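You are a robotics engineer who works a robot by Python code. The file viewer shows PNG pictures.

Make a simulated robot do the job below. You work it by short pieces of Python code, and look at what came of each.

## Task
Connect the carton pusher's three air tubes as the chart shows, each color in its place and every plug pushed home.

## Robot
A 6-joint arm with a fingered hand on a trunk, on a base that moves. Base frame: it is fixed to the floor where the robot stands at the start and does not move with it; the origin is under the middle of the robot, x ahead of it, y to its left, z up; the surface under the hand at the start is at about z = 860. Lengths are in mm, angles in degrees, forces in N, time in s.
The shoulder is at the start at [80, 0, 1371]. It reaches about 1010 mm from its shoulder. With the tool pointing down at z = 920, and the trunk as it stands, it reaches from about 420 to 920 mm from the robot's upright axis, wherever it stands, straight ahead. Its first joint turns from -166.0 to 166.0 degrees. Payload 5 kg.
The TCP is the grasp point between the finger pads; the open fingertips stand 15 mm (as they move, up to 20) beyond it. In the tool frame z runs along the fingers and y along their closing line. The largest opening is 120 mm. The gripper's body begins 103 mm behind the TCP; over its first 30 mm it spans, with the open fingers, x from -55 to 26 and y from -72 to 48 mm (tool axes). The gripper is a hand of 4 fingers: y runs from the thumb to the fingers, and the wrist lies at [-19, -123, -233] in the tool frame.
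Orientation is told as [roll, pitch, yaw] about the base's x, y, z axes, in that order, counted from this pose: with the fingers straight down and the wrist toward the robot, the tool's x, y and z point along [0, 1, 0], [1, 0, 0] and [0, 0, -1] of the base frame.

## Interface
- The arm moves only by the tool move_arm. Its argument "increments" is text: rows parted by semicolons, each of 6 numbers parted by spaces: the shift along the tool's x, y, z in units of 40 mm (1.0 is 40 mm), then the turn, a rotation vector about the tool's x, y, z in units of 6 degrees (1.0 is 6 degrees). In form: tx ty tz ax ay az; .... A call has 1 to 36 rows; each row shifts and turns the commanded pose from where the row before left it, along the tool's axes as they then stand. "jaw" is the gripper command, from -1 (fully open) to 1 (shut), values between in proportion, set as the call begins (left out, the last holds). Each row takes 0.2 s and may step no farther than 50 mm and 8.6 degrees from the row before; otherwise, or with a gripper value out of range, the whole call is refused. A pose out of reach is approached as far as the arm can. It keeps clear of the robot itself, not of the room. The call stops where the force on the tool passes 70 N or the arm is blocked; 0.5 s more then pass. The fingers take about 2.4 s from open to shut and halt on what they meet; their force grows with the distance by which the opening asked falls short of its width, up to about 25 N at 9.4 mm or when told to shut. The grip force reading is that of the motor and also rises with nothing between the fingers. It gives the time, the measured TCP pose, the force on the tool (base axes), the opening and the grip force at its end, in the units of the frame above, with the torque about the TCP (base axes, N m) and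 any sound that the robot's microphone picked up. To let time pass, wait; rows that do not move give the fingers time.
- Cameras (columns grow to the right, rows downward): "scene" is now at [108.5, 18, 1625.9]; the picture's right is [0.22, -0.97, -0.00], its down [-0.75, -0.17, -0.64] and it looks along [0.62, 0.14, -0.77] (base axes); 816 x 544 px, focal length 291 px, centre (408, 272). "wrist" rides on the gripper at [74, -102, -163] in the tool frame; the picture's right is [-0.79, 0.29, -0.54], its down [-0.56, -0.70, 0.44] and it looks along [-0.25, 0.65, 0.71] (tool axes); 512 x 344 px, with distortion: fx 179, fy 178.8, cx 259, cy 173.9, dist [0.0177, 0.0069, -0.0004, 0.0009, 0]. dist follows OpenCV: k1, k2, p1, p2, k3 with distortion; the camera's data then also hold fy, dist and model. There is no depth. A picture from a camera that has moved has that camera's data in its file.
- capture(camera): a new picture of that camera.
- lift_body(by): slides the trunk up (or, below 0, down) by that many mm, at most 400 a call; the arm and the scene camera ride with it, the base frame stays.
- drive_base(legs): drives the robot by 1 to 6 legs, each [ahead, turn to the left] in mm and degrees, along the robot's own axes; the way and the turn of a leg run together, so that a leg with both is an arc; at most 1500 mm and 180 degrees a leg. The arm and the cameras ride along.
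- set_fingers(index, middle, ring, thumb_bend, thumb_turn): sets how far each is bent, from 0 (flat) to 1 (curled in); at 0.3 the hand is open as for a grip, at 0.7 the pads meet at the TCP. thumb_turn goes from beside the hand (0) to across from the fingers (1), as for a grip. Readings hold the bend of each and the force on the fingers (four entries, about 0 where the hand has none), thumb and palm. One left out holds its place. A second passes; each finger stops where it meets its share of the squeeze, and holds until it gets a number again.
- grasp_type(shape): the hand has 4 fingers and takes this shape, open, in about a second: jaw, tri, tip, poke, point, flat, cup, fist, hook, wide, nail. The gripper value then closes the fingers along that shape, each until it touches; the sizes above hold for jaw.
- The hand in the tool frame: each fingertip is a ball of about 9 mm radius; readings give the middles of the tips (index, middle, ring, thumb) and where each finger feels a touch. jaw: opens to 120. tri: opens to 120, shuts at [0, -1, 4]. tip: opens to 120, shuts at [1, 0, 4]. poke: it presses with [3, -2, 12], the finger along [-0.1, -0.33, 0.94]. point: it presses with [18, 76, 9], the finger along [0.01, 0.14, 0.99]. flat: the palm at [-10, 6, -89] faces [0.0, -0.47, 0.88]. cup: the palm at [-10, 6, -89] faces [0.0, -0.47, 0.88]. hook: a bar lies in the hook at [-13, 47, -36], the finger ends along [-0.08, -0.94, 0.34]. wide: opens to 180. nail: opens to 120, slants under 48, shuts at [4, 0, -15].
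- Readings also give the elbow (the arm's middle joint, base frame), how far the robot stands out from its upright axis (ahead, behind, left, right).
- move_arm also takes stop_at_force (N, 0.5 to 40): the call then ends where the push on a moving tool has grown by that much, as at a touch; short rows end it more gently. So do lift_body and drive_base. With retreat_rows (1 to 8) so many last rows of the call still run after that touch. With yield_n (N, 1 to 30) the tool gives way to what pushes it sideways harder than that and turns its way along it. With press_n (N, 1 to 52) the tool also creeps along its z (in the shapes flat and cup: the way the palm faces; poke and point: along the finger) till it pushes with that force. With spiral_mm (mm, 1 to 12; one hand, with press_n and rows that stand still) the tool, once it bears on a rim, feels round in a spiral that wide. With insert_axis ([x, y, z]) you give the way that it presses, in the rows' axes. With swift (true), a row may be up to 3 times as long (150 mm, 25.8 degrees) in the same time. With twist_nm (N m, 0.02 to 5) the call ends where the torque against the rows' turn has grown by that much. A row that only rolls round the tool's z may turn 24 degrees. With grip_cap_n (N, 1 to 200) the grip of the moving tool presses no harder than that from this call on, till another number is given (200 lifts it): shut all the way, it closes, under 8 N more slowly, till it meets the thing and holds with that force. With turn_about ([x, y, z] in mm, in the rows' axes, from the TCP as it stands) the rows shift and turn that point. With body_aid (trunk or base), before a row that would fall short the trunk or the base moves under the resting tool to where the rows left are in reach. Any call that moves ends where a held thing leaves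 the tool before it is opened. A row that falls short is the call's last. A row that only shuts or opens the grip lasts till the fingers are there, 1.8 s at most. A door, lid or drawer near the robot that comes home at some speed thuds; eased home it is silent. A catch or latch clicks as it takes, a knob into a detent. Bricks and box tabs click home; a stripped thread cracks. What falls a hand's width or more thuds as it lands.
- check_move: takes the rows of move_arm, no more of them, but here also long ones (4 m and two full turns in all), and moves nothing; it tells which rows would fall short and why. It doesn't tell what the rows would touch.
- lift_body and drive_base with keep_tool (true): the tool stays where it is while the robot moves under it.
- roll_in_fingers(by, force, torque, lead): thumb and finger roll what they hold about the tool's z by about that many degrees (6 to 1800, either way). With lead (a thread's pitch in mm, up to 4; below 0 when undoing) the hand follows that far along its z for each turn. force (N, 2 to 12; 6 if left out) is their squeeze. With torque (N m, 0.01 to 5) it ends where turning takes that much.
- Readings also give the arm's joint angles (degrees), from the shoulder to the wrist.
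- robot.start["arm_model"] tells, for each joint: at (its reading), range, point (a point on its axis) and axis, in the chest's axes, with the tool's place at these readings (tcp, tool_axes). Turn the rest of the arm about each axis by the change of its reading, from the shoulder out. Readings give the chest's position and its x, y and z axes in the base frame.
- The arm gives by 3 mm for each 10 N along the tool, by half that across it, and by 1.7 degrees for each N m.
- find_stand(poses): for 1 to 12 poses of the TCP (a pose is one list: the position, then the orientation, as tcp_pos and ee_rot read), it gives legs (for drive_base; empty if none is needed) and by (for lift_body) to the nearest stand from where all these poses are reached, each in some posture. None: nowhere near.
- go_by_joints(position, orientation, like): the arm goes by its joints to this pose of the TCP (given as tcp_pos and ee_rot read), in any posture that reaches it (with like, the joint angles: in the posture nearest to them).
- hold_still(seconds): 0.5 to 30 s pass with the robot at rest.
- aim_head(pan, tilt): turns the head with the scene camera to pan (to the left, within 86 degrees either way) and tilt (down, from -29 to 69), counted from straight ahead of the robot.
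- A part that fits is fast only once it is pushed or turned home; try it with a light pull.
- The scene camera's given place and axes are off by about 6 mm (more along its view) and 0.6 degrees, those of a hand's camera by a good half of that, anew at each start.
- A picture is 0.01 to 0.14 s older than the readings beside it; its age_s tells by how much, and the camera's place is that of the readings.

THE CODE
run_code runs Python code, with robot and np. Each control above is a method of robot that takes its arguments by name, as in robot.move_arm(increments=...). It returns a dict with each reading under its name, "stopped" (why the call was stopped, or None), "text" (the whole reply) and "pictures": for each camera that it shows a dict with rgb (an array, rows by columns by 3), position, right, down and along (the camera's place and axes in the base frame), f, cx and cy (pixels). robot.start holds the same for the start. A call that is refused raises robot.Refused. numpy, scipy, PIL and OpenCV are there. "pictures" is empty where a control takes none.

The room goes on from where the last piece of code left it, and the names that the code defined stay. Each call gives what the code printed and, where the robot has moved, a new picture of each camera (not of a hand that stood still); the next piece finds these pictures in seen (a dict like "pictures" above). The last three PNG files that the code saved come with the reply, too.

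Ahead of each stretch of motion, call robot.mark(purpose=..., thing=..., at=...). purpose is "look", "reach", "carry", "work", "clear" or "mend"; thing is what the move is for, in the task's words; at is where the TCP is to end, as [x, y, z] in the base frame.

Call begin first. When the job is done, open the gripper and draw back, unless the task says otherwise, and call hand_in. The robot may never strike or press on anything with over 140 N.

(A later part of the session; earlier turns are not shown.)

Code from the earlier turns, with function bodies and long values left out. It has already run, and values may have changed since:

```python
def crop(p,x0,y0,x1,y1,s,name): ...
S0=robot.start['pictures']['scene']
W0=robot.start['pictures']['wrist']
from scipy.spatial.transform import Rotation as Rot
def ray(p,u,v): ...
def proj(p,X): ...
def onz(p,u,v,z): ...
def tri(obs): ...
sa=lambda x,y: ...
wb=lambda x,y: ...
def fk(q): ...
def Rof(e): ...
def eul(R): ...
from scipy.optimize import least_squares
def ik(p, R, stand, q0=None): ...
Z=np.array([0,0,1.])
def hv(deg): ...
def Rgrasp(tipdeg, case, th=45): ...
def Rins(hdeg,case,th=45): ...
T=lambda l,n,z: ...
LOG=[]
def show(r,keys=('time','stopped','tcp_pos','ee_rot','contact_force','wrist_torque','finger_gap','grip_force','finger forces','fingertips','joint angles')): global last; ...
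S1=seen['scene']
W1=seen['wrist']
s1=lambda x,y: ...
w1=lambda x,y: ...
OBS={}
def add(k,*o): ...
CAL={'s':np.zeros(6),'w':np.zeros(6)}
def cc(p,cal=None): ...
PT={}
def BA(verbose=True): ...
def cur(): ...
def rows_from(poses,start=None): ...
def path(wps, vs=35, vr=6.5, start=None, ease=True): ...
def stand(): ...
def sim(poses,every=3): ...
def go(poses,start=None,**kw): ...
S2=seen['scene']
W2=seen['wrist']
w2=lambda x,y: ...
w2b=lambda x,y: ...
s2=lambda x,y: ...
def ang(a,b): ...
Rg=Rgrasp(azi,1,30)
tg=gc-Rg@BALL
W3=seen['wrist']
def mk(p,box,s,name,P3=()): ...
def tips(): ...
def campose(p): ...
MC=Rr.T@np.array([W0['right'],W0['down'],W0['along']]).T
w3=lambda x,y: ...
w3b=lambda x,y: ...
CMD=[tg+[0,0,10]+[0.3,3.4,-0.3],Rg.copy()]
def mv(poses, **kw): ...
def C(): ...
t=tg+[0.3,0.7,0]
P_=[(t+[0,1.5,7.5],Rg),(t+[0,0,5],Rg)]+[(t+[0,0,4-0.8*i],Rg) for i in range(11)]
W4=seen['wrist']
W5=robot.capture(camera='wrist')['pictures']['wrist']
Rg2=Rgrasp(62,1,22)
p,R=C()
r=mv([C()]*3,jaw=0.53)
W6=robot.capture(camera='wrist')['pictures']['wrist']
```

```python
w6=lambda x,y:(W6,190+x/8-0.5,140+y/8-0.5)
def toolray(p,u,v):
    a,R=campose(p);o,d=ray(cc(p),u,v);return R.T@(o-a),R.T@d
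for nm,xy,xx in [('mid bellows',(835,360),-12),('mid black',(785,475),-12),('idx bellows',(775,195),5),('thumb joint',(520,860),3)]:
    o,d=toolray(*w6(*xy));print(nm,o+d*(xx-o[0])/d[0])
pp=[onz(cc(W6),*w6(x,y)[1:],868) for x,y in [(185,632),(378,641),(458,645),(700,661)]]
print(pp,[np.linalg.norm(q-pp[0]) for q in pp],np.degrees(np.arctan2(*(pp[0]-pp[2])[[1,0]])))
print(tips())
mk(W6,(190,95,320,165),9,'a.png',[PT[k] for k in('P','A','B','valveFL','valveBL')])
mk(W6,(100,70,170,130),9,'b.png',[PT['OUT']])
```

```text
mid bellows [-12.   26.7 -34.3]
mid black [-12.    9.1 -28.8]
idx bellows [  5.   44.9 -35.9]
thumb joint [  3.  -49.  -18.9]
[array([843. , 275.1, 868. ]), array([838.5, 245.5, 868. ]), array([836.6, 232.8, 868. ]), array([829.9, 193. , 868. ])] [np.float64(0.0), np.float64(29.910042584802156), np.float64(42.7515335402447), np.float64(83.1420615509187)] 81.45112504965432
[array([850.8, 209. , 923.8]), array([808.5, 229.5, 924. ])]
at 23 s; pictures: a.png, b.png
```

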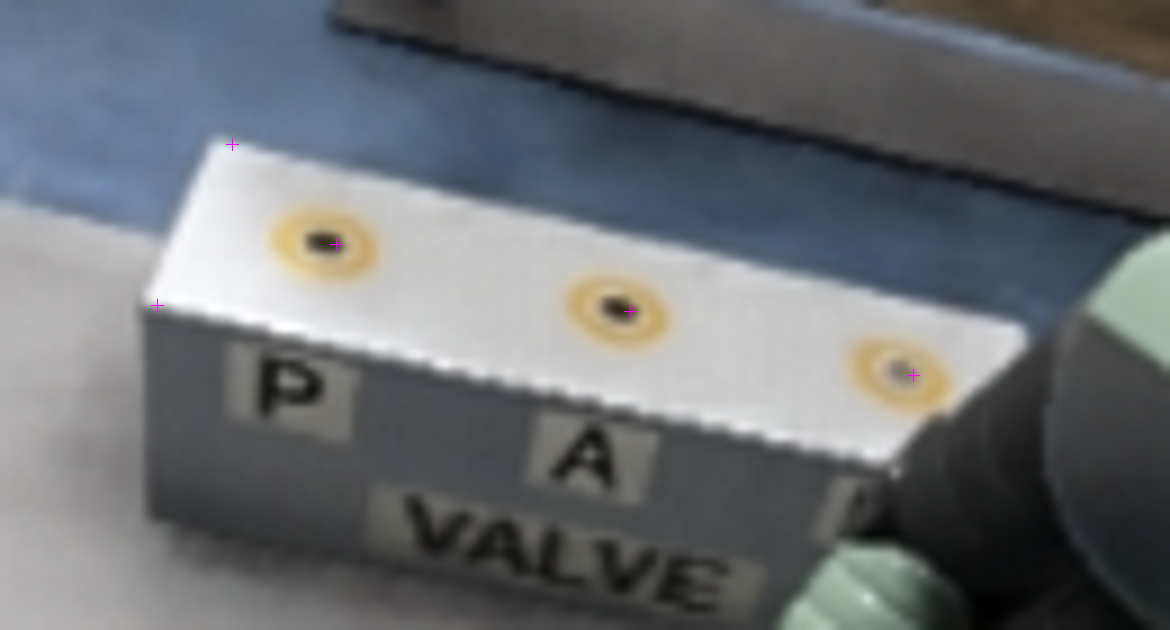

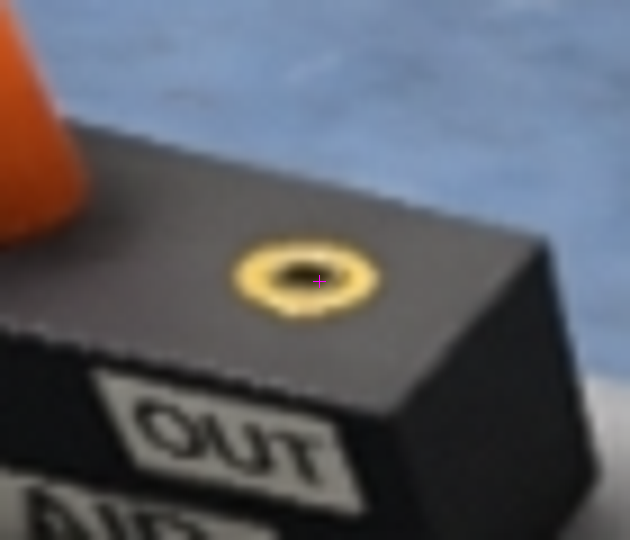

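```python
w6a=lambda x,y:(W6,190+x/9-0.5,95+y/9-0.5)
add('P',w6a(325,242));add('A',w6a(618,309));add('B',w6a(901,373));add('OUT',(W6,100+307/9-.5,70+276/9-.5));add('valveFL',w6a(142,299));add('valveBL',w6a(218,137))
PO={}
def cc(p,cal=None,po=None):
    c=(cal or CAL)['w' if 'dist' in p else 's'].copy()
    e=(PO if po is None else po).get(id(p))
    if e is not None: c=c+e
    M=np.array([p['right'],p['down'],p['along']]).T
    M2=M@Rot.from_rotvec(np.radians(c[3:])).as_matrix()
    q=dict(p);q['position']=p['position']+M@c[:3];q['right'],q['down'],q['along']=M2.T
    return q
PORTS=('OUT','P','A','B','REAR','NOSE')
def BA(verbose=PORTS):
    ks=[k for k in OBS if len(OBS[k])>=2]
    pics={id(p):p for k in ks for p,_,_ in OBS[k]};ids=list(pics);n=12+6*len(ids)
    x0=np.r_[CAL['s'],CAL['w'],np.concatenate([PO.get(i,np.zeros(6)) for i in ids]),np.concatenate([PT[k] if k in PT else tri(OBS[k])[0] for k in ks])]
    per={i:[(j,u,v,0.2 if k in PORTS else 0.6) for j,k in enumerate(ks) for p,u,v in OBS[k] if id(p)==i] for i in ids}
    und={i:np.array([(lambda d:(d@pics[i]['right']/(d@pics[i]['along']),d@pics[i]['down']/(d@pics[i]['along'])))(ray(pics[i],u,v)[1]) for j,u,v,s in per[i]]) for i in ids}
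    ip=[ks.index(k) for k in PORTS]
    def f(x):
        cal={'s':x[:6],'w':x[6:12]};po={i:x[12+6*a:18+6*a] for a,i in enumerate(ids)};X=x[n:].reshape(-1,3)
        res=[x[:6]/[5,5,10,.6,.6,.6],x[6:12]/[3,3,4,.35,.35,.35],(x[12:n].reshape(-1,6)/[.4,.4,.4,.06,.06,.06]).ravel()]
        for i in ids:
            q=cc(pics[i],cal,po);d=X[[o[0] for o in per[i]]]-q['position']
            uv=np.c_[d@q['right'],d@q['down']]/(d@q['along'])[:,None]
            res.append(((uv-und[i])*q['f']/np.array([o[3] for o in per[i]])[:,None]).ravel())
        res.append((X[ip,2]-X[ip,2].mean())/0.5)
        return np.concatenate(res)
    s=least_squares(f,x0,loss='soft_l1',f_scale=2)
    CAL['s'],CAL['w']=s.x[:6],s.x[6:12]
    for a,i in enumerate(ids): PO[i]=s.x[12+6*a:18+6*a]
    sd=np.sqrt(np.diag(np.linalg.inv(s.jac.T@s.jac)))
    with np.printoptions(precision=2): print('cal',CAL,'sd',sd[:12])
    for i,k in enumerate(ks):
        PT[k]=s.x[n+3*i:n+3+3*i]
        if k in verbose: print(k,PT[k],'sd',sd[n+3*i:n+3+3*i],'res',np.array([np.linalg.norm(proj(cc(p),PT[k])-[u,v]) for p,u,v in OBS[k]]))
BA(PORTS+('yL tip','yL body','plate'))
pp=[onz(cc(W6),*w6(x,y)[1:],868) for x,y in [(185,632),(378,641),(458,645),(700,661)]]
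azi=np.degrees(np.arctan2(*(pp[0]-pp[2])[[1,0]]));print(pp,[np.linalg.norm(q-pp[0]) for q in pp],azi)
```

```text
cal {'s': array([-1.59, -0.79, 20.16,  0.03, -0.16, -0.14]), 'w': array([-2.39,  1.7 ,  6.  ,  0.07, -0.24,  0.08])} sd [3.3  3.36 3.07 0.19 0.2  0.17 1.37 1.63 2.27 0.14 0.13 0.14]
OUT [1014.1  375.3  917. ] sd [2.1 1.1 2. ] res [0.2 0.2 0.2 0.1 0.1 0.1 0.1]
P [978.9 250.4 916.8] sd [2.  1.2 2.1] res [0.2 0.1 0.2 0.1 0.2 0.1 0.1]
A [964.8 202.3 916.9] sd [2.  1.2 2.1] res [0.1 0.2 0.1 0.  0.1 0.1 0.1]
B [951.1 154.2 916.7] sd [2.  1.3 2.1] res [0.1 0.  0.1 0.1 0.1]
REAR [916.6  34.3 916.9] sd [2.1 1.5 2.1] res [0.1 0.2 0.1 0.1]
yL tip [778.3 247.6 867. ] sd [2.2 1.4 2.6] res [0.4 0.2 0.7 0.5 0.4 0.2]
yL body [764.1 200.9 869.9] sd [2.2 1.4 2.6] res [0.7 0.7 0.3 0.8 0.1 0.4]
plate [982.5 481.5 865.4] sd [2.7 2.4 3.1] res [0.4 0.4 0.3 0.2 0.2]
NOSE [ 875.3 -109.2  917.1] sd [2.3 1.8 2.1] res [0.2 0.2 0.1]
[array([847.2, 273.2, 868. ]), array([842.8, 243.8, 868. ]), array([840.9, 231.2, 868. ]), array([834.2, 191.6, 868. ])] [np.float64(0.0), np.float64(29.729927239007345), np.float64(42.498311403592815), np.float64(82.67498377537157)] 81.40854688977484
at 23 s; pictures: none, as the robot has not moved
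```

```python
mk(W6,(235,160,305,250),12,'a.png',tips())
a,Rr=campose(W3);mk(W3,(230,165,300,255),12,'b.png',[a+Rr@np.array(t) for t in ([0.6,28,5.1],[-.3,-29.9,4])])
a,Rr=campose(W2);mk(W2,(230,165,300,255),12,'c.png',[a+Rr@np.array(t) for t in ([0.9,33.5,5],[-.1,-33.6,4.7])])
print(campose(W6),cur())
```

```text
(array([831.9, 222.7, 906.9]), array([[ 0.4,  0.9,  0.2],
       [ 0.8, -0.5,  0.3],
       [ 0.4, -0. , -0.9]])) (array([830.9, 221.4, 908.5]), array([[ 0.4,  0.9,  0.2],
       [ 0.8, -0.5,  0.3],
       [ 0.4, -0. , -0.9]]))
at 23 s; pictures: a.png, b.png, c.png
```

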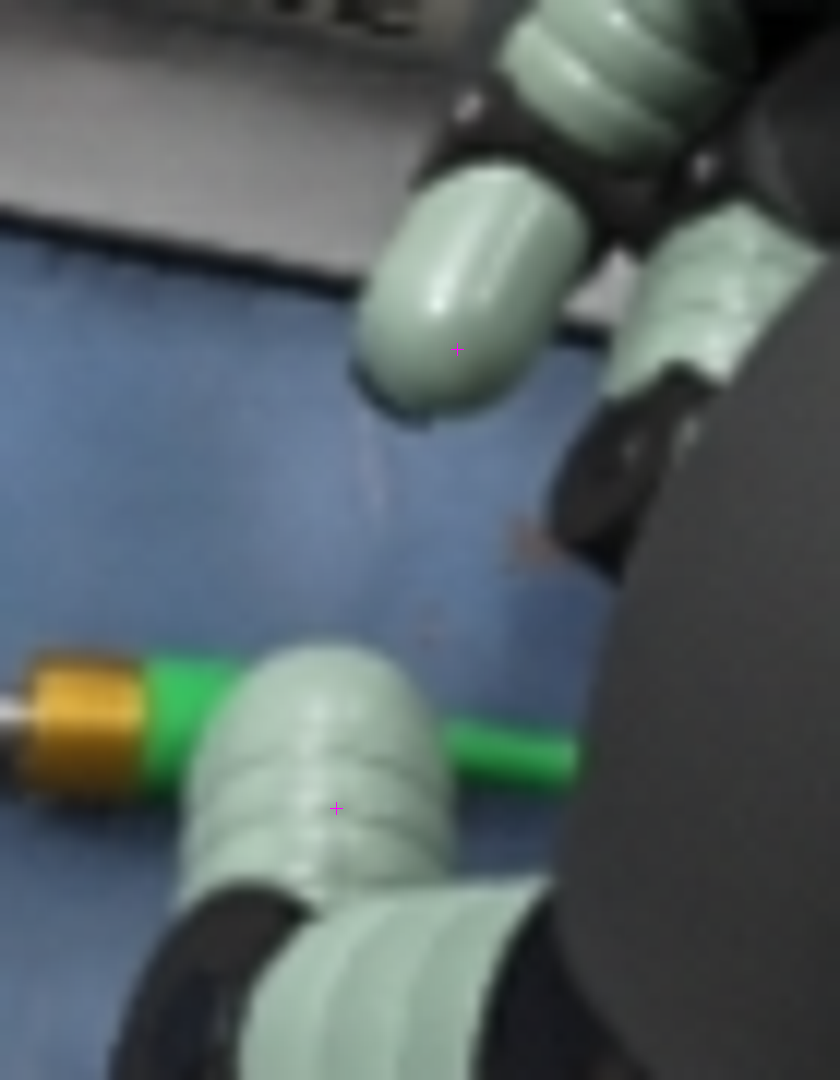

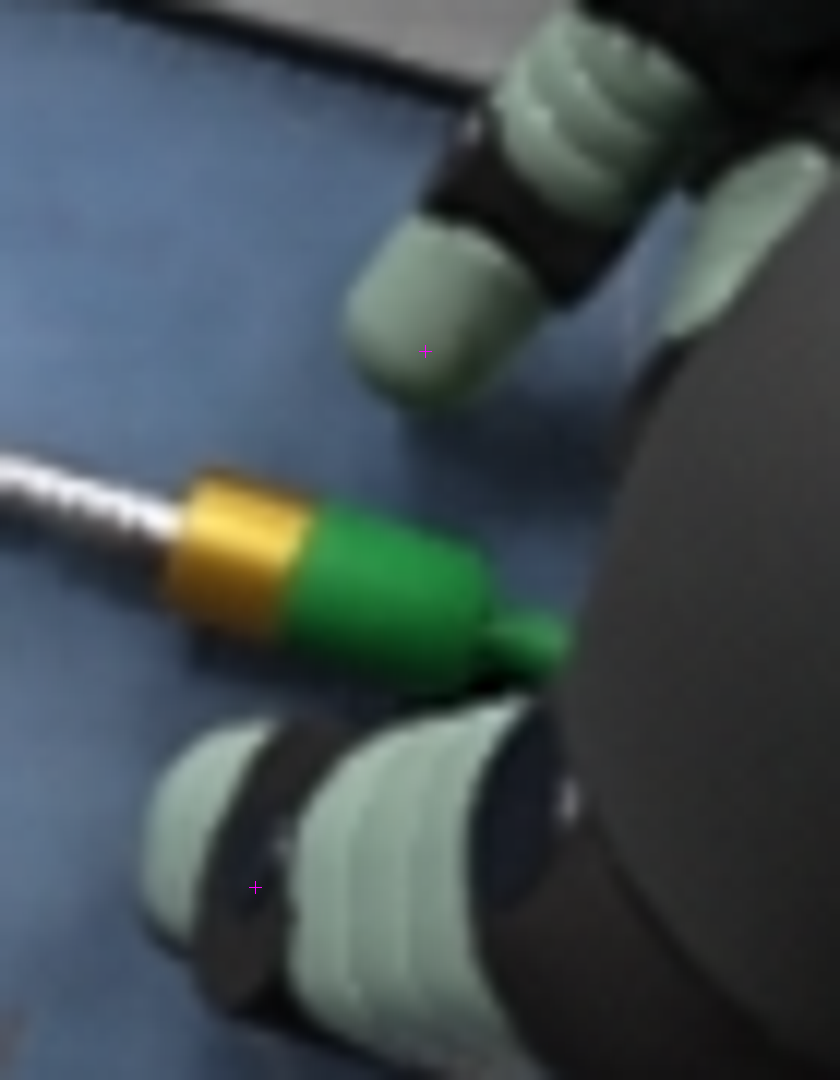

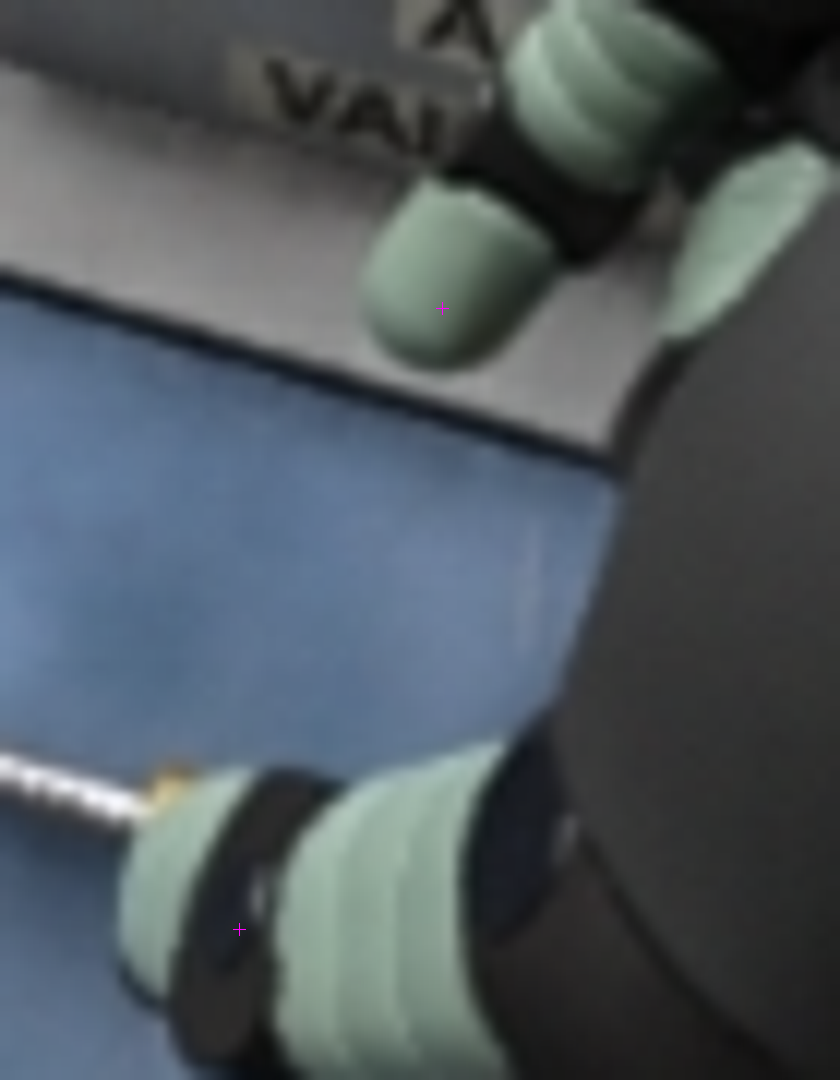

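```python
lst=[(W0,robot.start),(W1,LOG[0]),(W2,LOG[2]),(W3,LOG[3]),(W4,LOG[4]),(W5,LOG[5]),(W6,LOG[-1])]
with np.printoptions(precision=2):
  for w,rd in lst:
    R=Rof(rd['ee_rot']);M=np.array([w['right'],w['down'],w['along']]).T
    print(rd['tcp_pos'],R.T@(w['position']-rd['tcp_pos']),np.degrees(Rot.from_matrix((R.T@M)@MC.T).as_rotvec()))
  for s_,rd in [(S0,robot.start),(S1,LOG[0]),(S2,LOG[2])]: print(s_['position'],s_['along'],rd['chest position'])
```

```text
[713.7, -60.1, 1168.0] [  74.8  -101.73 -164.26] [-0.  0. -0.]
[911.4, 93.0, 1168.7] [  73.35 -101.84 -164.74] [ 0.13  0.05 -0.09]
[830.4, 220.6, 947.4] [  74.95 -101.   -163.16] [0.09 0.08 0.08]
[828.2, 225.2, 884.1] [  74.35 -101.74 -162.69] [-0.05  0.13  0.08]
[828.7, 220.7, 876.0] [  73.49 -101.65 -163.41] [0.01 0.13 0.04]
[830.0, 220.0, 880.0] [  74.98 -101.4  -164.31] [-0.02  0.14  0.12]
[830.9, 221.4, 908.5] [  74.79 -101.81 -162.37] [-0.1   0.28 -0.06]
[ 108.5   18.  1625.9] [ 0.62  0.14 -0.77] [-0.2, 0.1, 1370.7]
[ 306.7  176.4 1625.9] [ 0.62  0.14 -0.77] [198.2, 159.4, 1370.0]
[ 307.1  176.7 1625.9] [ 0.62  0.14 -0.77] [198.5, 159.6, 1370.0]
at 23 s; pictures: none, as the robot has not moved
```

```python
PC=np.mean([Rof(rd['ee_rot']).T@(w['position']-rd['tcp_pos']) for w,rd in lst],0)
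MC=Rot.from_matrix([Rof(rd['ee_rot']).T@np.array([w['right'],w['down'],w['along']]).T for w,rd in lst]).mean().as_matrix()
FIX=[]  # (picture, tool point, u, v, sigma)
FIX+=[(W6,[4.3,23.3,-14.8],235+445/12-.5,160+328/12-.5,.8),(W6,[2.6,-23.6,-15.6],235+324/12-.5,160+770/12-.5,1.2),(W3,[.6,28,5.1],230+428/12-.5,165+328/12-.5,.8),(W2,[.9,33.5,5],230+441/12-.5,165+291/12-.5,.8)]
KNOWN=[]  # (point name, axis vector, value, sigma)
def BA(verbose=PORTS):
    ks=[k for k in OBS if len(OBS[k])>=2]
    pics={id(p):p for k in ks for p,_,_ in OBS[k]};ids=list(pics);n=12+6*len(ids)
    x0=np.r_[CAL['s'],CAL['w'],np.concatenate([PO.get(i,np.zeros(6)) for i in ids]),np.concatenate([PT[k] if k in PT else tri(OBS[k])[0] for k in ks])]
    per={i:[(j,u,v,0.2 if k in PORTS else 0.6) for j,k in enumerate(ks) for p,u,v in OBS[k] if id(p)==i] for i in ids}
    und={i:np.array([(lambda d:(d@pics[i]['right']/(d@pics[i]['along']),d@pics[i]['down']/(d@pics[i]['along'])))(ray(pics[i],u,v)[1]) for j,u,v,s in per[i]]) for i in ids}
    ip=[ks.index(k) for k in PORTS]
    fx=[(p,campose(p)[0]+campose(p)[1]@np.array(t),u,v,s) for p,t,u,v,s in FIX]
    def f(x):
        cal={'s':x[:6],'w':x[6:12]};po={i:x[12+6*a:18+6*a] for a,i in enumerate(ids)};X=x[n:].reshape(-1,3)
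        res=[x[:6]/[5,5,10,.6,.6,.6],x[6:12]/[3,3,5,.35,.35,.35],(x[12:n].reshape(-1,6)/[.3,.3,.3,.05,.05,.05]).ravel()]
        for i in ids:
            q=cc(pics[i],cal,po);d=X[[o[0] for o in per[i]]]-q['position']
            uv=np.c_[d@q['right'],d@q['down']]/(d@q['along'])[:,None]
            res.append(((uv-und[i])*q['f']/np.array([o[3] for o in per[i]])[:,None]).ravel())
        res.append((X[ip,2]-X[ip,2].mean())/0.5)
        for p,Xf,u,v,s in fx: res.append((proj(cc(p,cal,{}),Xf)-[u,v])/s)
        for k,ax,val,s in KNOWN: res.append([(X[ks.index(k)]@ax-val)/s])
        return np.concatenate(res)
    s=least_squares(f,x0,loss='soft_l1',f_scale=2)
    CAL['s'],CAL['w']=s.x[:6],s.x[6:12]
    for a,i in enumerate(ids): PO[i]=s.x[12+6*a:18+6*a]
    sd=np.sqrt(np.diag(np.linalg.inv(s.jac.T@s.jac)))
    with np.printoptions(precision=2): print('cal',CAL,'sd',sd[:12],'cost',round(s.cost,1),'fix',[proj(cc(p,None,{}),Xf)-[u,v] for p,Xf,u,v,_ in fx])
    for i,k in enumerate(ks):
        PT[k]=s.x[n+3*i:n+3+3*i]
        if k in verbose: print(k,PT[k],'sd',sd[n+3*i:n+3+3*i],'res',np.array([np.linalg.norm(proj(cc(p),PT[k])-[u,v]) for p,u,v in OBS[k]]))
BA(PORTS+('yL tip','yL body','plate','gL tip','gL body'))
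for zz in (866,868):
    pp=[onz(cc(W6),*w6(x,y)[1:],zz) for x,y in [(185,632),(378,641),(458,645),(700,661)]]
    azi=np.degrees(np.arctan2(*(pp[0]-pp[2])[[1,0]]));print(pp,[np.linalg.norm(q-pp[0]) for q in pp],azi)
```

```text
cal {'s': array([-0.95,  0.04, 18.83, -0.01, -0.22, -0.09]), 'w': array([-2.16,  3.32,  5.82,  0.06, -0.31,  0.13])} sd [3.11 3.21 2.05 0.18 0.18 0.15 0.62 0.68 1.8  0.13 0.11 0.1 ] cost 25.1 fix [array([-0.04,  0.04]), array([-0.16,  1.06]), array([0.08, 0.24]), array([ 0.03, -0.26])]
OUT [1013.3  375.5  915.9] sd [1.5 0.6 1.6] res [0.2 0.2 0.1 0.2 0.1 0.1 0.1]
P [977.9 250.3 915.6] sd [1.3 0.6 1.6] res [0.2 0.1 0.2 0.1 0.2 0.1 0.1]
A [963.7 202.2 915.7] sd [1.3 0.6 1.6] res [0.1 0.2 0.1 0.1 0.1 0.  0.1]
B [950.  153.9 915.4] sd [1.3 0.7 1.7] res [0.  0.  0.1 0.1 0.1]
REAR [915.4  33.9 915.7] sd [1.3 0.8 1.7] res [0.1 0.2 0.1 0.1]
gL tip [846.2 271.5 866.2] sd [1.5 0.8 2.4] res [0.5 0.1 0.1 0.2 0.5 0.2]
gL body [833.  223.9 866.9] sd [1.4 0.8 2.3] res [0.2 0.1 0.1 0.2 0.1]
yL tip [776.9 247.5 866. ] sd [1.2 0.8 2.4] res [0.4 0.3 0.7 0.6 0.4 0.2]
yL body [762.7 200.8 868.8] sd [1.2 0.7 2.3] res [0.7 0.6 0.3 0.8 0.1 0.4]
plate [981.5 481.9 864.5] sd [2.3 2.1 2.8] res [0.4 0.4 0.3 0.3 0.2]
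NOSE [ 874.  -109.7  915.8] sd [1.4 1.  1.7] res [0.2 0.2 0.1]
[array([846.4, 273.3, 866. ]), array([841.9, 243.8, 866. ]), array([840. , 231.1, 866. ]), array([833.2, 191.3, 866. ])] [np.float64(0.0), np.float64(29.884784927965985), np.float64(42.7161303544637), np.float64(83.07738113717559)] 81.3648100167864
[array([845.5, 273.3, 868. ]), array([841. , 244.1, 868. ]), array([839.1, 231.5, 868. ]), array([832.4, 192.1, 868. ])] [np.float64(0.0), np.float64(29.606183924450413), np.float64(42.31790909198042), np.float64(82.3028919845833)] 81.36481001678645
at 23 s; pictures: none, as the robot has not moved
```

```python
ZP=866.8
NB=np.array([3.5,0,-15.2])
tip=onz(cc(W6),*w6(185,632)[1:],ZP);azi=81.4
Rg=Rgrasp(azi,1,22)
gc=tip-hv(azi)*50.5;gc[2]=869.5
tg=gc-Rg@NB
robot.mark(purpose='reach',thing='green tube, left plug',at=list(tg))
P_=path([(tg+[0,0,22],Rg),(tg+[0,0,7],Rg)],start=C(),vs=10,vr=5)
r=mv(P_)
r=mv([C()]*4,press_n=3,insert_axis=list(Rg.T@-Z))
print(r['text'])
def snap():
    return robot.capture(camera='wrist')['pictures']['wrist']
W7=snap();CMD[0]=campose(W7)[0]
print(campose(W7)[0],tips())
mk(W7,(200,160,330,280),9,'a.png',tips())
```

```text
{'time': 24.6, 'stopped': None, 'tcp_pos': [838.7, 224.4, 861.6], 'ee_rot': [22.1, 0.1, -8.7], 'contact_force': [-1.5, 0.4, 0.8], 'wrist_torque': [-0.01, 0.02, -0.05], 'finger_gap': 28.5, 'grip_force': 0.0, 'finger forces': [0.1, 0.1, 0.0, 0.1, 0.0, 0.1], 'fingertips': [[3.8, 23.7, -14.8], [-11.5, -3.0, -56.5], [-33.2, -8.8, -65.8], [2.6, -23.6, -15.6]], 'joint angles': [2.1, 8.1, 0.0, 105.0, 14.4, -73.2, 14.3]}
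   err [-0.1 -1.4  0.5] [ 0.1  0.1 -0.1]
{'time': 25.8, 'stopped': None, 'tcp_pos': [837.8, 225.3, 858.1], 'ee_rot': [22.1, 0.1, -8.7], 'contact_force': [0.2, 0.6, 0.5], 'wrist_torque': [-0.02, 0.02, 0.0], 'finger_gap': 28.5, 'grip_force': 0.1, 'finger forces': [0.1, 0.0, 0.0, 0.1, 0.1, 0.0], 'fingertips': [[3.8, 23.7, -14.8], [-11.5, -3.0, -56.5], [-33.2, -8.8, -65.8], [2.6, -23.6, -15.6]], 'joint angles': [2.1, 7.9, 0.0, 104.4, 14.5, -72.5, 14.1]}
   err [-1.  -0.5 -3. ] [ 0.1  0.1 -0.1]
time: 25.8
tcp_pos: [837.8, 225.3, 858.1]
ee_rot: [22.1, 0.1, -8.7]
contact_force: [0.2, 0.6, 0.5]
mean force: [0.12, -0.02, 0.1]
wrist_torque: [-0.02, 0.02, 0.0]
finger_gap: 28.5
grip_force: 0.1
shape: nail
bend: [0.71, 0.93, 0.95, 0.48, 1.0]
finger forces: [0.1, 0.0, 0.0, 0.1, 0.1, 0.0]
fingertips: [[3.8, 23.7, -14.8], [-11.5, -3.0, -56.5], [-33.2, -8.8, -65.8], [2.6, -23.6, -15.6]]
joint angles: [2.1, 7.9, 0.0, 104.4, 14.5, -72.5, 14.1]
elbow: [372.4, 155.9, 973.0]
joints allow a turn about the tool's z of: [80.0, -140.0]
trunk travel left (down, up): [-650.0, 190.0]
robot x, y, heading: [200.8, 159.3, -0.6]
stands out: [713.0, 296.0, 338.0, 338.0]
chest position: [199.7, 160.2, 1370.3]
chest axes: [[0.9999, -0.0113, -0.0001], [0.0113, 0.9999, 0.0], [0.0001, 0.0, 1.0]]
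head pan, tilt: [13.0, 50.4]
[839.2 224.1 857.1] [array([860.9, 219.7, 873.2]), array([814. , 225.4, 873.6])]
at 26 s; pictures: scene, wrist, a.png
```

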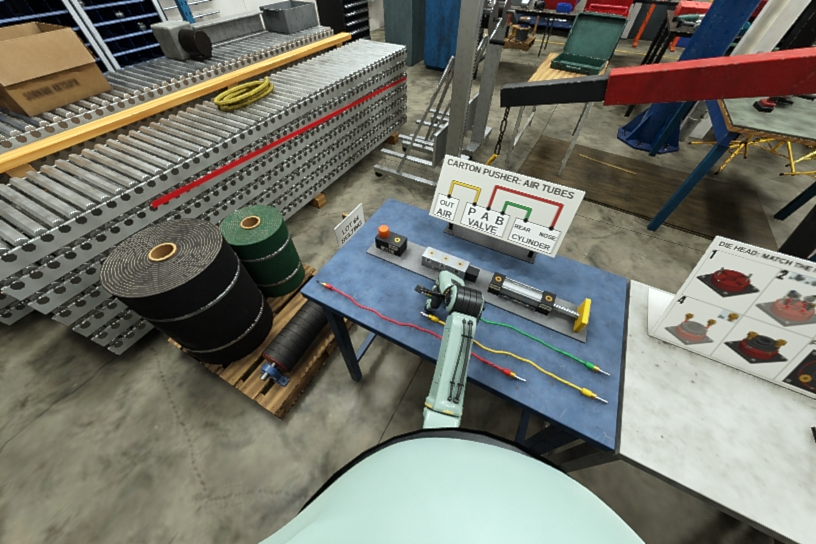

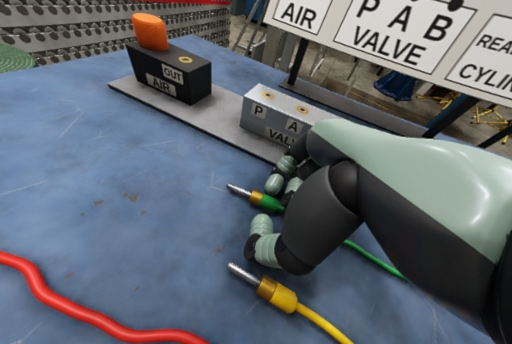

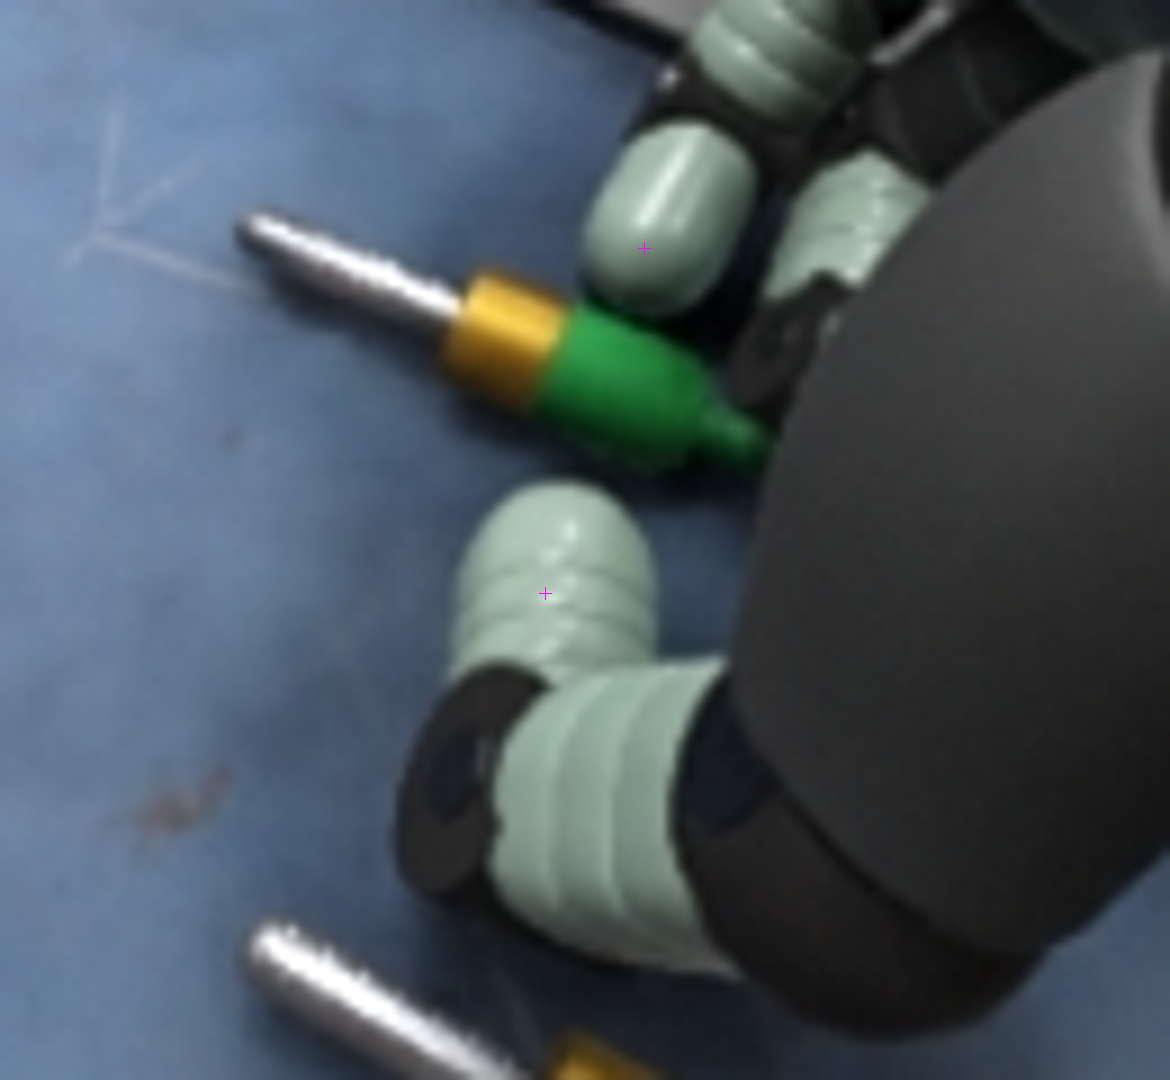

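```python
w7=lambda x,y:(W7,200+x/9-0.5,160+y/9-0.5)
pp=[onz(cc(W7),*w7(x,y)[1:],ZP) for x,y in [(240,225),(465,320),(558,357),(700,415)]]
print(pp,[np.linalg.norm(q-pp[0]) for q in pp],np.degrees(np.arctan2(*(pp[0]-pp[3])[[1,0]])))
print(tri([w7(240,225),w6(185,632)]),tri([(cc(W7),*w7(240,225)[1:]),(cc(W6),*w6(185,632)[1:])]))
a,Rr=campose(W7);print(a+Rr@NB)
print((proj(cc(W7),PT['yL tip'])+.5-[200,160])*9)
```

```text
[array([854.6, 268.4, 866.8]), array([848.9, 239.1, 866.8]), array([846.8, 227.3, 866.8]), array([843.5, 209.3, 866.8])] [np.float64(0.0), np.float64(29.79802427451457), np.float64(41.82450846295305), np.float64(60.07167893771902)] 79.33038045994867
(array([841.1, 268.3, 887.2]), array([4.6, 4.6])) (array([842.8, 270.1, 879.6]), array([4.3, 4.3]))
[838.9 221.7 872.5]
[236.2 953.3]
at 26 s; pictures: none, as the robot has not moved
```

```python
p,R=C()
r=mv([(p+[2,-1.5,-0.7],R),(p+[4,-3,-1.4],R)]+[(p+[4,-3,-1.4],R)]*5,press_n=3,insert_axis=list(R.T@-Z))
print(r['text'])
W8=snap();CMD[0]=campose(W8)[0]
print(campose(W8)[0],tips())
mk(W8,(200,160,330,280),9,'a.png',tips())
```

```text
{'time': 27.5, 'stopped': None, 'tcp_pos': [841.5, 222.3, 854.7], 'ee_rot': [22.1, 0.2, -8.7], 'contact_force': [0.1, 1.0, 3.5], 'wrist_torque': [0.03, 0.09, -0.05], 'finger_gap': 29.5, 'grip_force': 0.2, 'finger forces': [0.1, 0.0, 0.1, 0.0, 3.6, 0.1], 'fingertips': [[3.8, 23.7, -14.8], [-11.5, -3.0, -56.5], [-33.2, -8.8, -65.8], [2.9, -24.1, -16.9]], 'joint angles': [2.5, 8.3, 0.0, 103.3, 14.7, -72.0, 13.7]}
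   err [-1.7  1.2 -1. ] [ 0.1  0.2 -0.1]
time: 27.5
tcp_pos: [841.5, 222.3, 854.7]
ee_rot: [22.1, 0.2, -8.7]
contact_force: [0.1, 1.0, 3.5]
mean force: [-0.43, 0.8, 3.07]
wrist_torque: [0.03, 0.09, -0.05]
finger_gap: 29.5
grip_force: 0.2
shape: nail
bend: [0.71, 0.93, 0.95, 0.48, 1.0]
finger forces: [0.1, 0.0, 0.1, 0.0, 3.6, 0.1]
fingertips: [[3.8, 23.7, -14.8], [-11.5, -3.0, -56.5], [-33.2, -8.8, -65.8], [2.9, -24.1, -16.9]]
touch: [-, -, -, [-3.2, -26.4, -6.9]]
joint angles: [2.5, 8.3, 0.0, 103.3, 14.7, -72.0, 13.7]
elbow: [374.7, 152.1, 975.3]
joints allow a turn about the tool's z of: [90.0, -150.0]
trunk travel left (down, up): [-650.0, 190.0]
robot x, y, heading: [200.8, 159.3, -0.6]
stands out: [716.0, 296.0, 338.0, 338.0]
chest position: [198.3, 159.4, 1370.5]
chest axes: [[0.9999, -0.0113, 0.0003], [0.0113, 0.9999, -0.0001], [-0.0003, 0.0001, 1.0]]
head pan, tilt: [13.0, 50.4]
[842.7 221.8 853.7] [array([864.7, 216.7, 869.8]), array([817.2, 222.3, 871.5])]
at 28 s; pictures: scene, wrist, a.png
```

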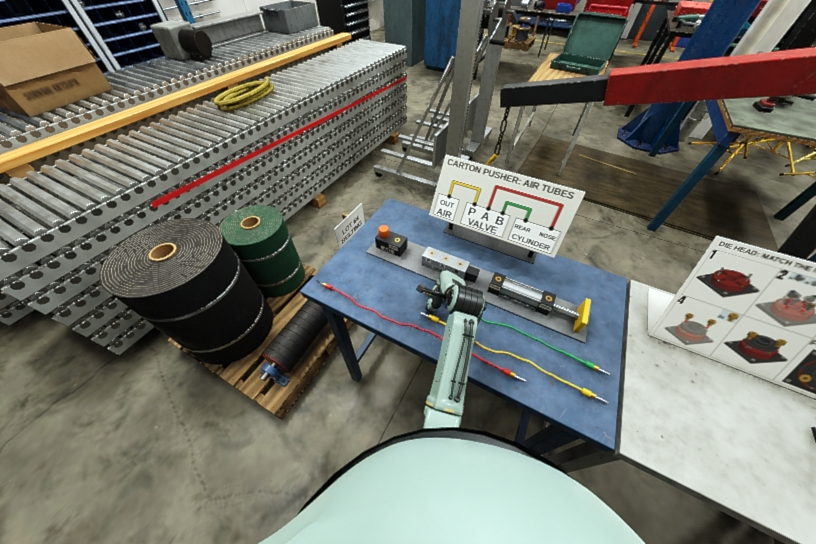

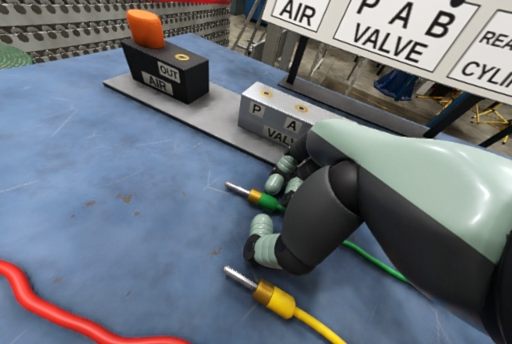

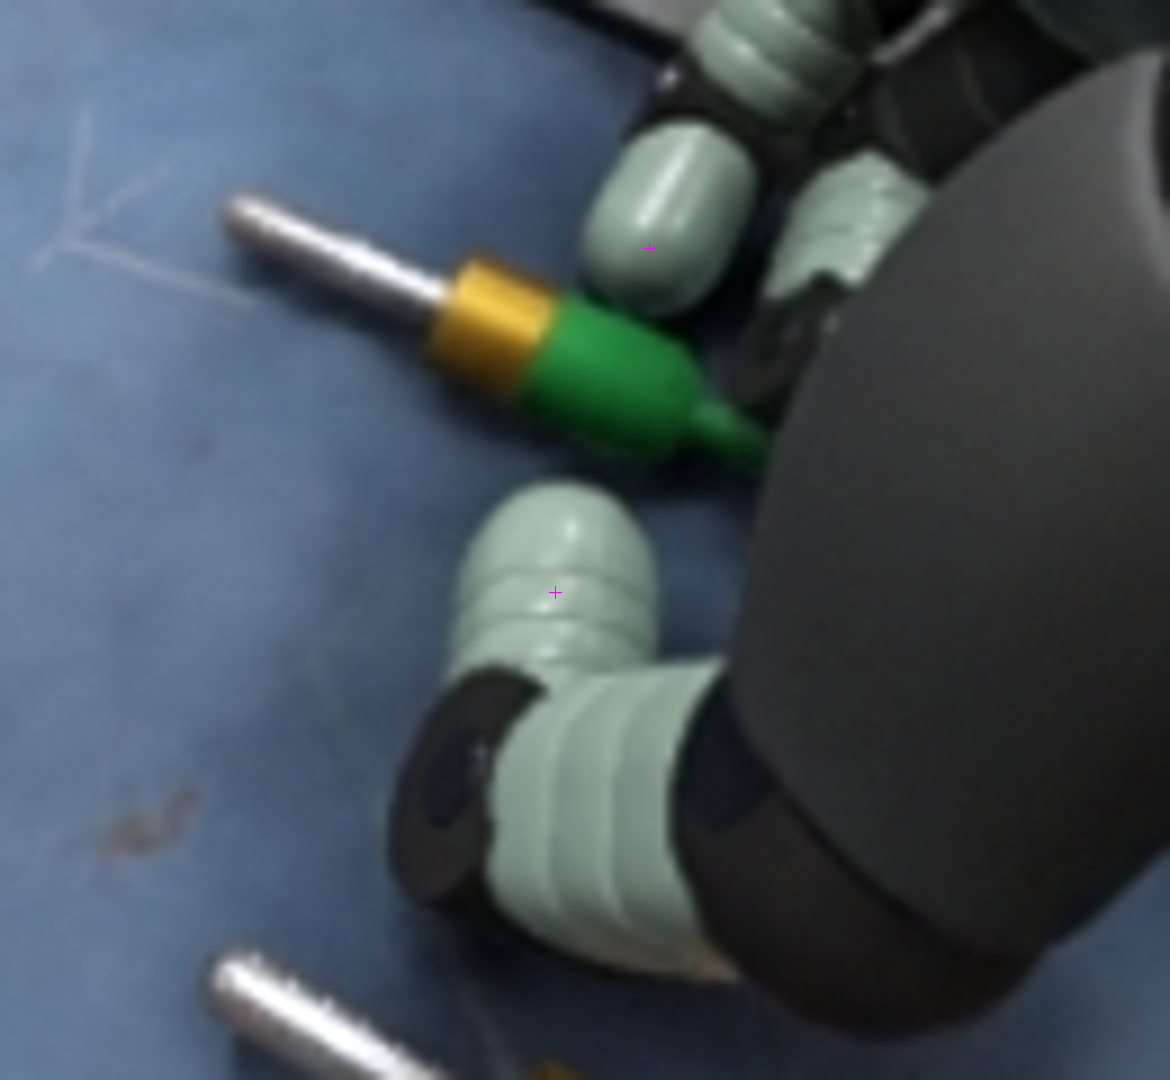

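```python
p,R=C()
r=mv([(p,R)]*6,jaw=1.0,grip_cap_n=6,press_n=3,insert_axis=list(R.T@-Z))
print(r['text'])
W9=snap();CMD[0]=campose(W9)[0]
print(campose(W9)[0],tips())
mk(W9,(200,160,330,280),9,'a.png',tips())
```

```text
{'time': 29.6, 'stopped': None, 'tcp_pos': [841.7, 221.9, 854.4], 'ee_rot': [22.1, 0.1, -8.7], 'contact_force': [-2.1, 0.5, 3.1], 'wrist_torque': [-0.04, 0.05, 0.02], 'finger_gap': 9.8, 'grip_force': 6.0, 'finger forces': [4.1, 0.0, 0.1, 0.0, 7.7, 0.0], 'fingertips': [[4.4, 11.9, -15.3], [-11.2, -3.5, -67.2], [-32.7, -7.7, -74.3], [3.1, -18.2, -17.3]], 'joint angles': [2.5, 8.3, 0.0, 103.2, 14.8, -71.8, 13.6]}
   err [-1.   0.1  0.7] [ 0.1  0.1 -0.1]
time: 29.6
tcp_pos: [841.7, 221.9, 854.4]
ee_rot: [22.1, 0.1, -8.7]
contact_force: [-2.1, 0.5, 3.1]
mean force: [-0.45, -0.05, 2.85]
wrist_torque: [-0.04, 0.05, 0.02]
finger_gap: 9.8
grip_force: 6.0
shape: nail
bend: [0.74, 0.99, 1.0, 0.48, 1.0]
finger forces: [4.1, 0.0, 0.1, 0.0, 7.7, 0.0]
fingertips: [[4.4, 11.9, -15.3], [-11.2, -3.5, -67.2], [-32.7, -7.7, -74.3], [3.1, -18.2, -17.3]]
touch: [[5.4, 4.9, -14.0], -, -, [-0.7, -11.5, -11.2]]
joint angles: [2.5, 8.3, 0.0, 103.2, 14.8, -71.8, 13.6]
elbow: [374.7, 152.1, 975.3]
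joints allow a turn about the tool's z of: [90.0, -150.0]
trunk travel left (down, up): [-650.0, 190.0]
robot x, y, heading: [200.8, 159.3, -0.6]
stands out: [707.0, 296.0, 338.0, 338.0]
chest position: [198.2, 159.3, 1370.5]
chest axes: [[0.9999, -0.0113, 0.0004], [0.0113, 0.9999, 0.0], [-0.0004, 0.0, 1.0]]
head pan, tilt: [13.0, 50.4]
[842.8 221.4 853.5] [array([853.2, 218.4, 870.2]), array([823.2, 221.1, 871.6])]
at 30 s; pictures: scene, wrist, a.png
```

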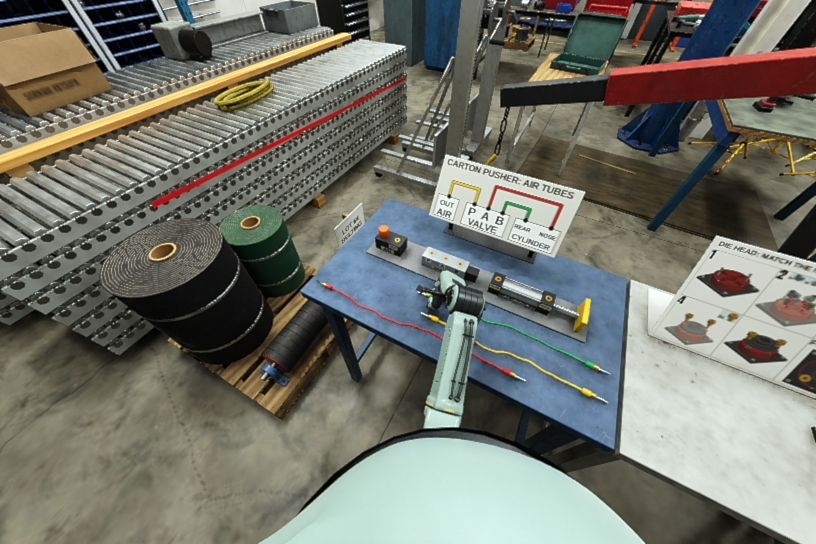

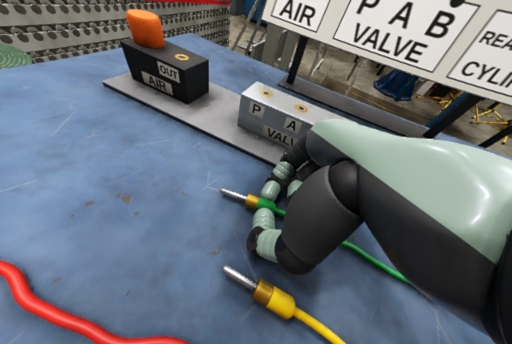

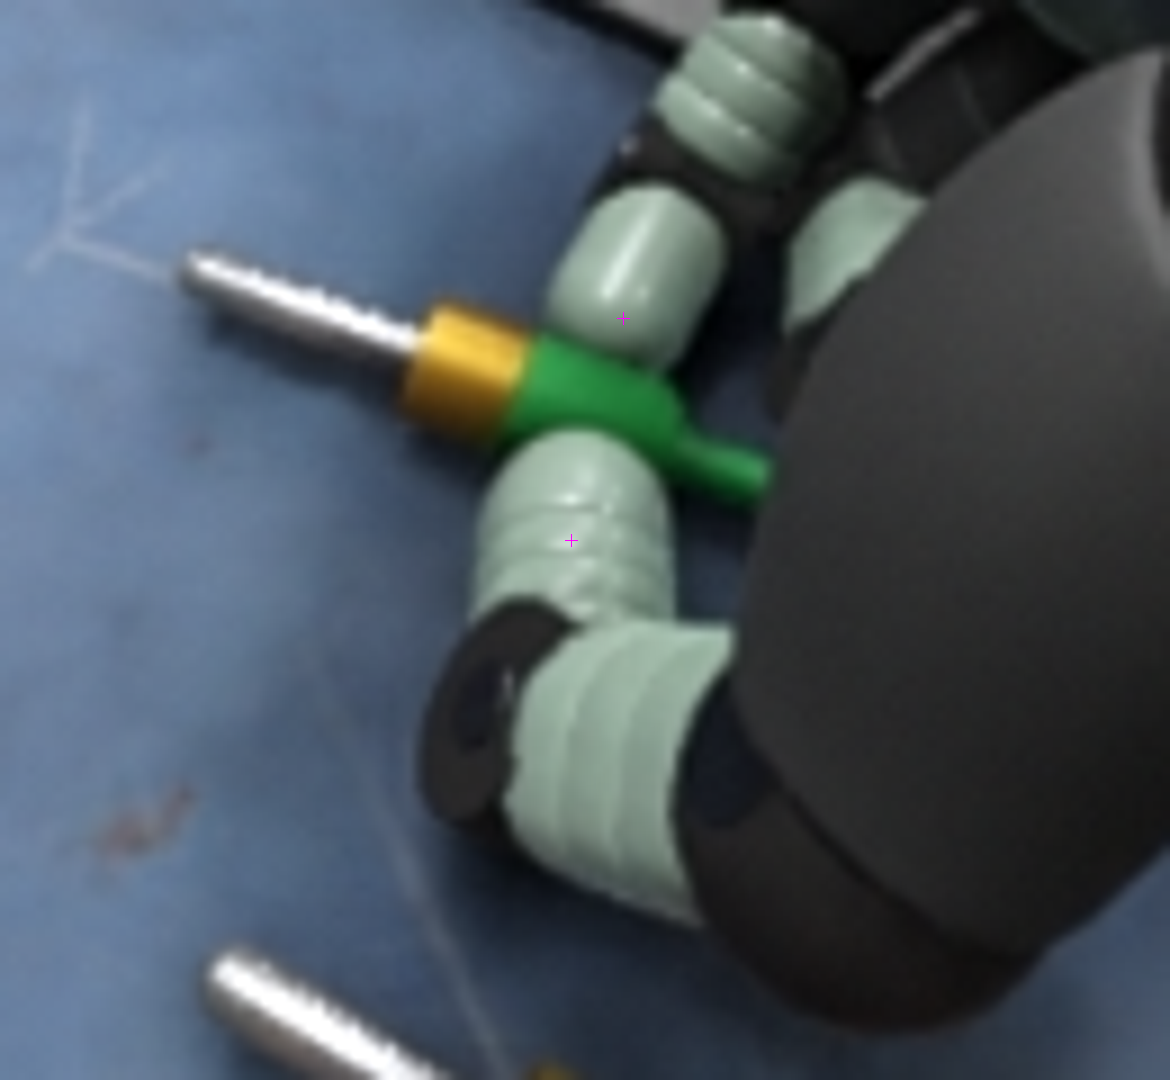

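```python
robot.mark(purpose='carry',thing='green tube, left plug to port B',at=[950,154,950])
p,R=C()
r=mv([(p+[0,0,h],R) for h in (1,3,8,16,24,32,38)],jaw=1.0,grip_cap_n=15)
print(r['text'])
W10=snap()
print(campose(W10)[0],tips())
mk(W10,(200,160,330,280),9,'a.png',tips())
```

```text
{'time': 31.4, 'stopped': None, 'tcp_pos': [844.5, 221.8, 891.4], 'ee_rot': [22.1, 0.1, -8.7], 'contact_force': [0.2, 0.2, -0.4], 'wrist_torque': [0.0, 0.03, 0.01], 'finger_gap': 8.1, 'grip_force': 6.8, 'finger forces': [6.1, 0.0, 0.0, 0.0, 5.8, 0.0], 'fingertips': [[5.0, 11.2, -14.9], [-10.9, -2.2, -70.3], [-33.7, -5.4, -78.1], [2.5, -16.8, -16.9]], 'joint angles': [2.4, 10.1, 0.0, 107.6, 14.2, -77.8, 15.3]}
   err [ 1.7  0.4 -0.1] [ 0.1  0.1 -0.1]
time: 31.4
tcp_pos: [844.5, 221.8, 891.4]
ee_rot: [22.1, 0.1, -8.7]
contact_force: [0.2, 0.2, -0.4]
wrist_torque: [0.0, 0.03, 0.01]
finger_gap: 8.1
grip_force: 6.8
shape: nail
bend: [0.74, 1.0, 1.0, 0.48, 1.0]
finger forces: [6.1, 0.0, 0.0, 0.0, 5.8, 0.0]
fingertips: [[5.0, 11.2, -14.9], [-10.9, -2.2, -70.3], [-33.7, -5.4, -78.1], [2.5, -16.8, -16.9]]
touch: [[4.6, 4.9, -14.2], -, -, [2.1, -10.6, -14.8]]
joint angles: [2.4, 10.1, 0.0, 107.6, 14.2, -77.8, 15.3]
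elbow: [388.6, 155.2, 976.6]
joints allow a turn about the tool's z of: [70.0, -120.0]
trunk travel left (down, up): [-650.0, 190.0]
robot x, y, heading: [200.8, 159.3, -0.6]
stands out: [708.0, 296.0, 338.0, 338.0]
chest position: [198.8, 159.3, 1370.5]
chest axes: [[0.9999, -0.0113, -0.0001], [0.0113, 0.9999, 0.0], [0.0001, 0.0, 1.0]]
head pan, tilt: [13.0, 50.4]
[844.6 223.6 891.7] [array([855.5, 219.1, 907.1]), array([827.3, 220.3, 908. ])]
at 31 s; pictures: scene, wrist, a.png
```

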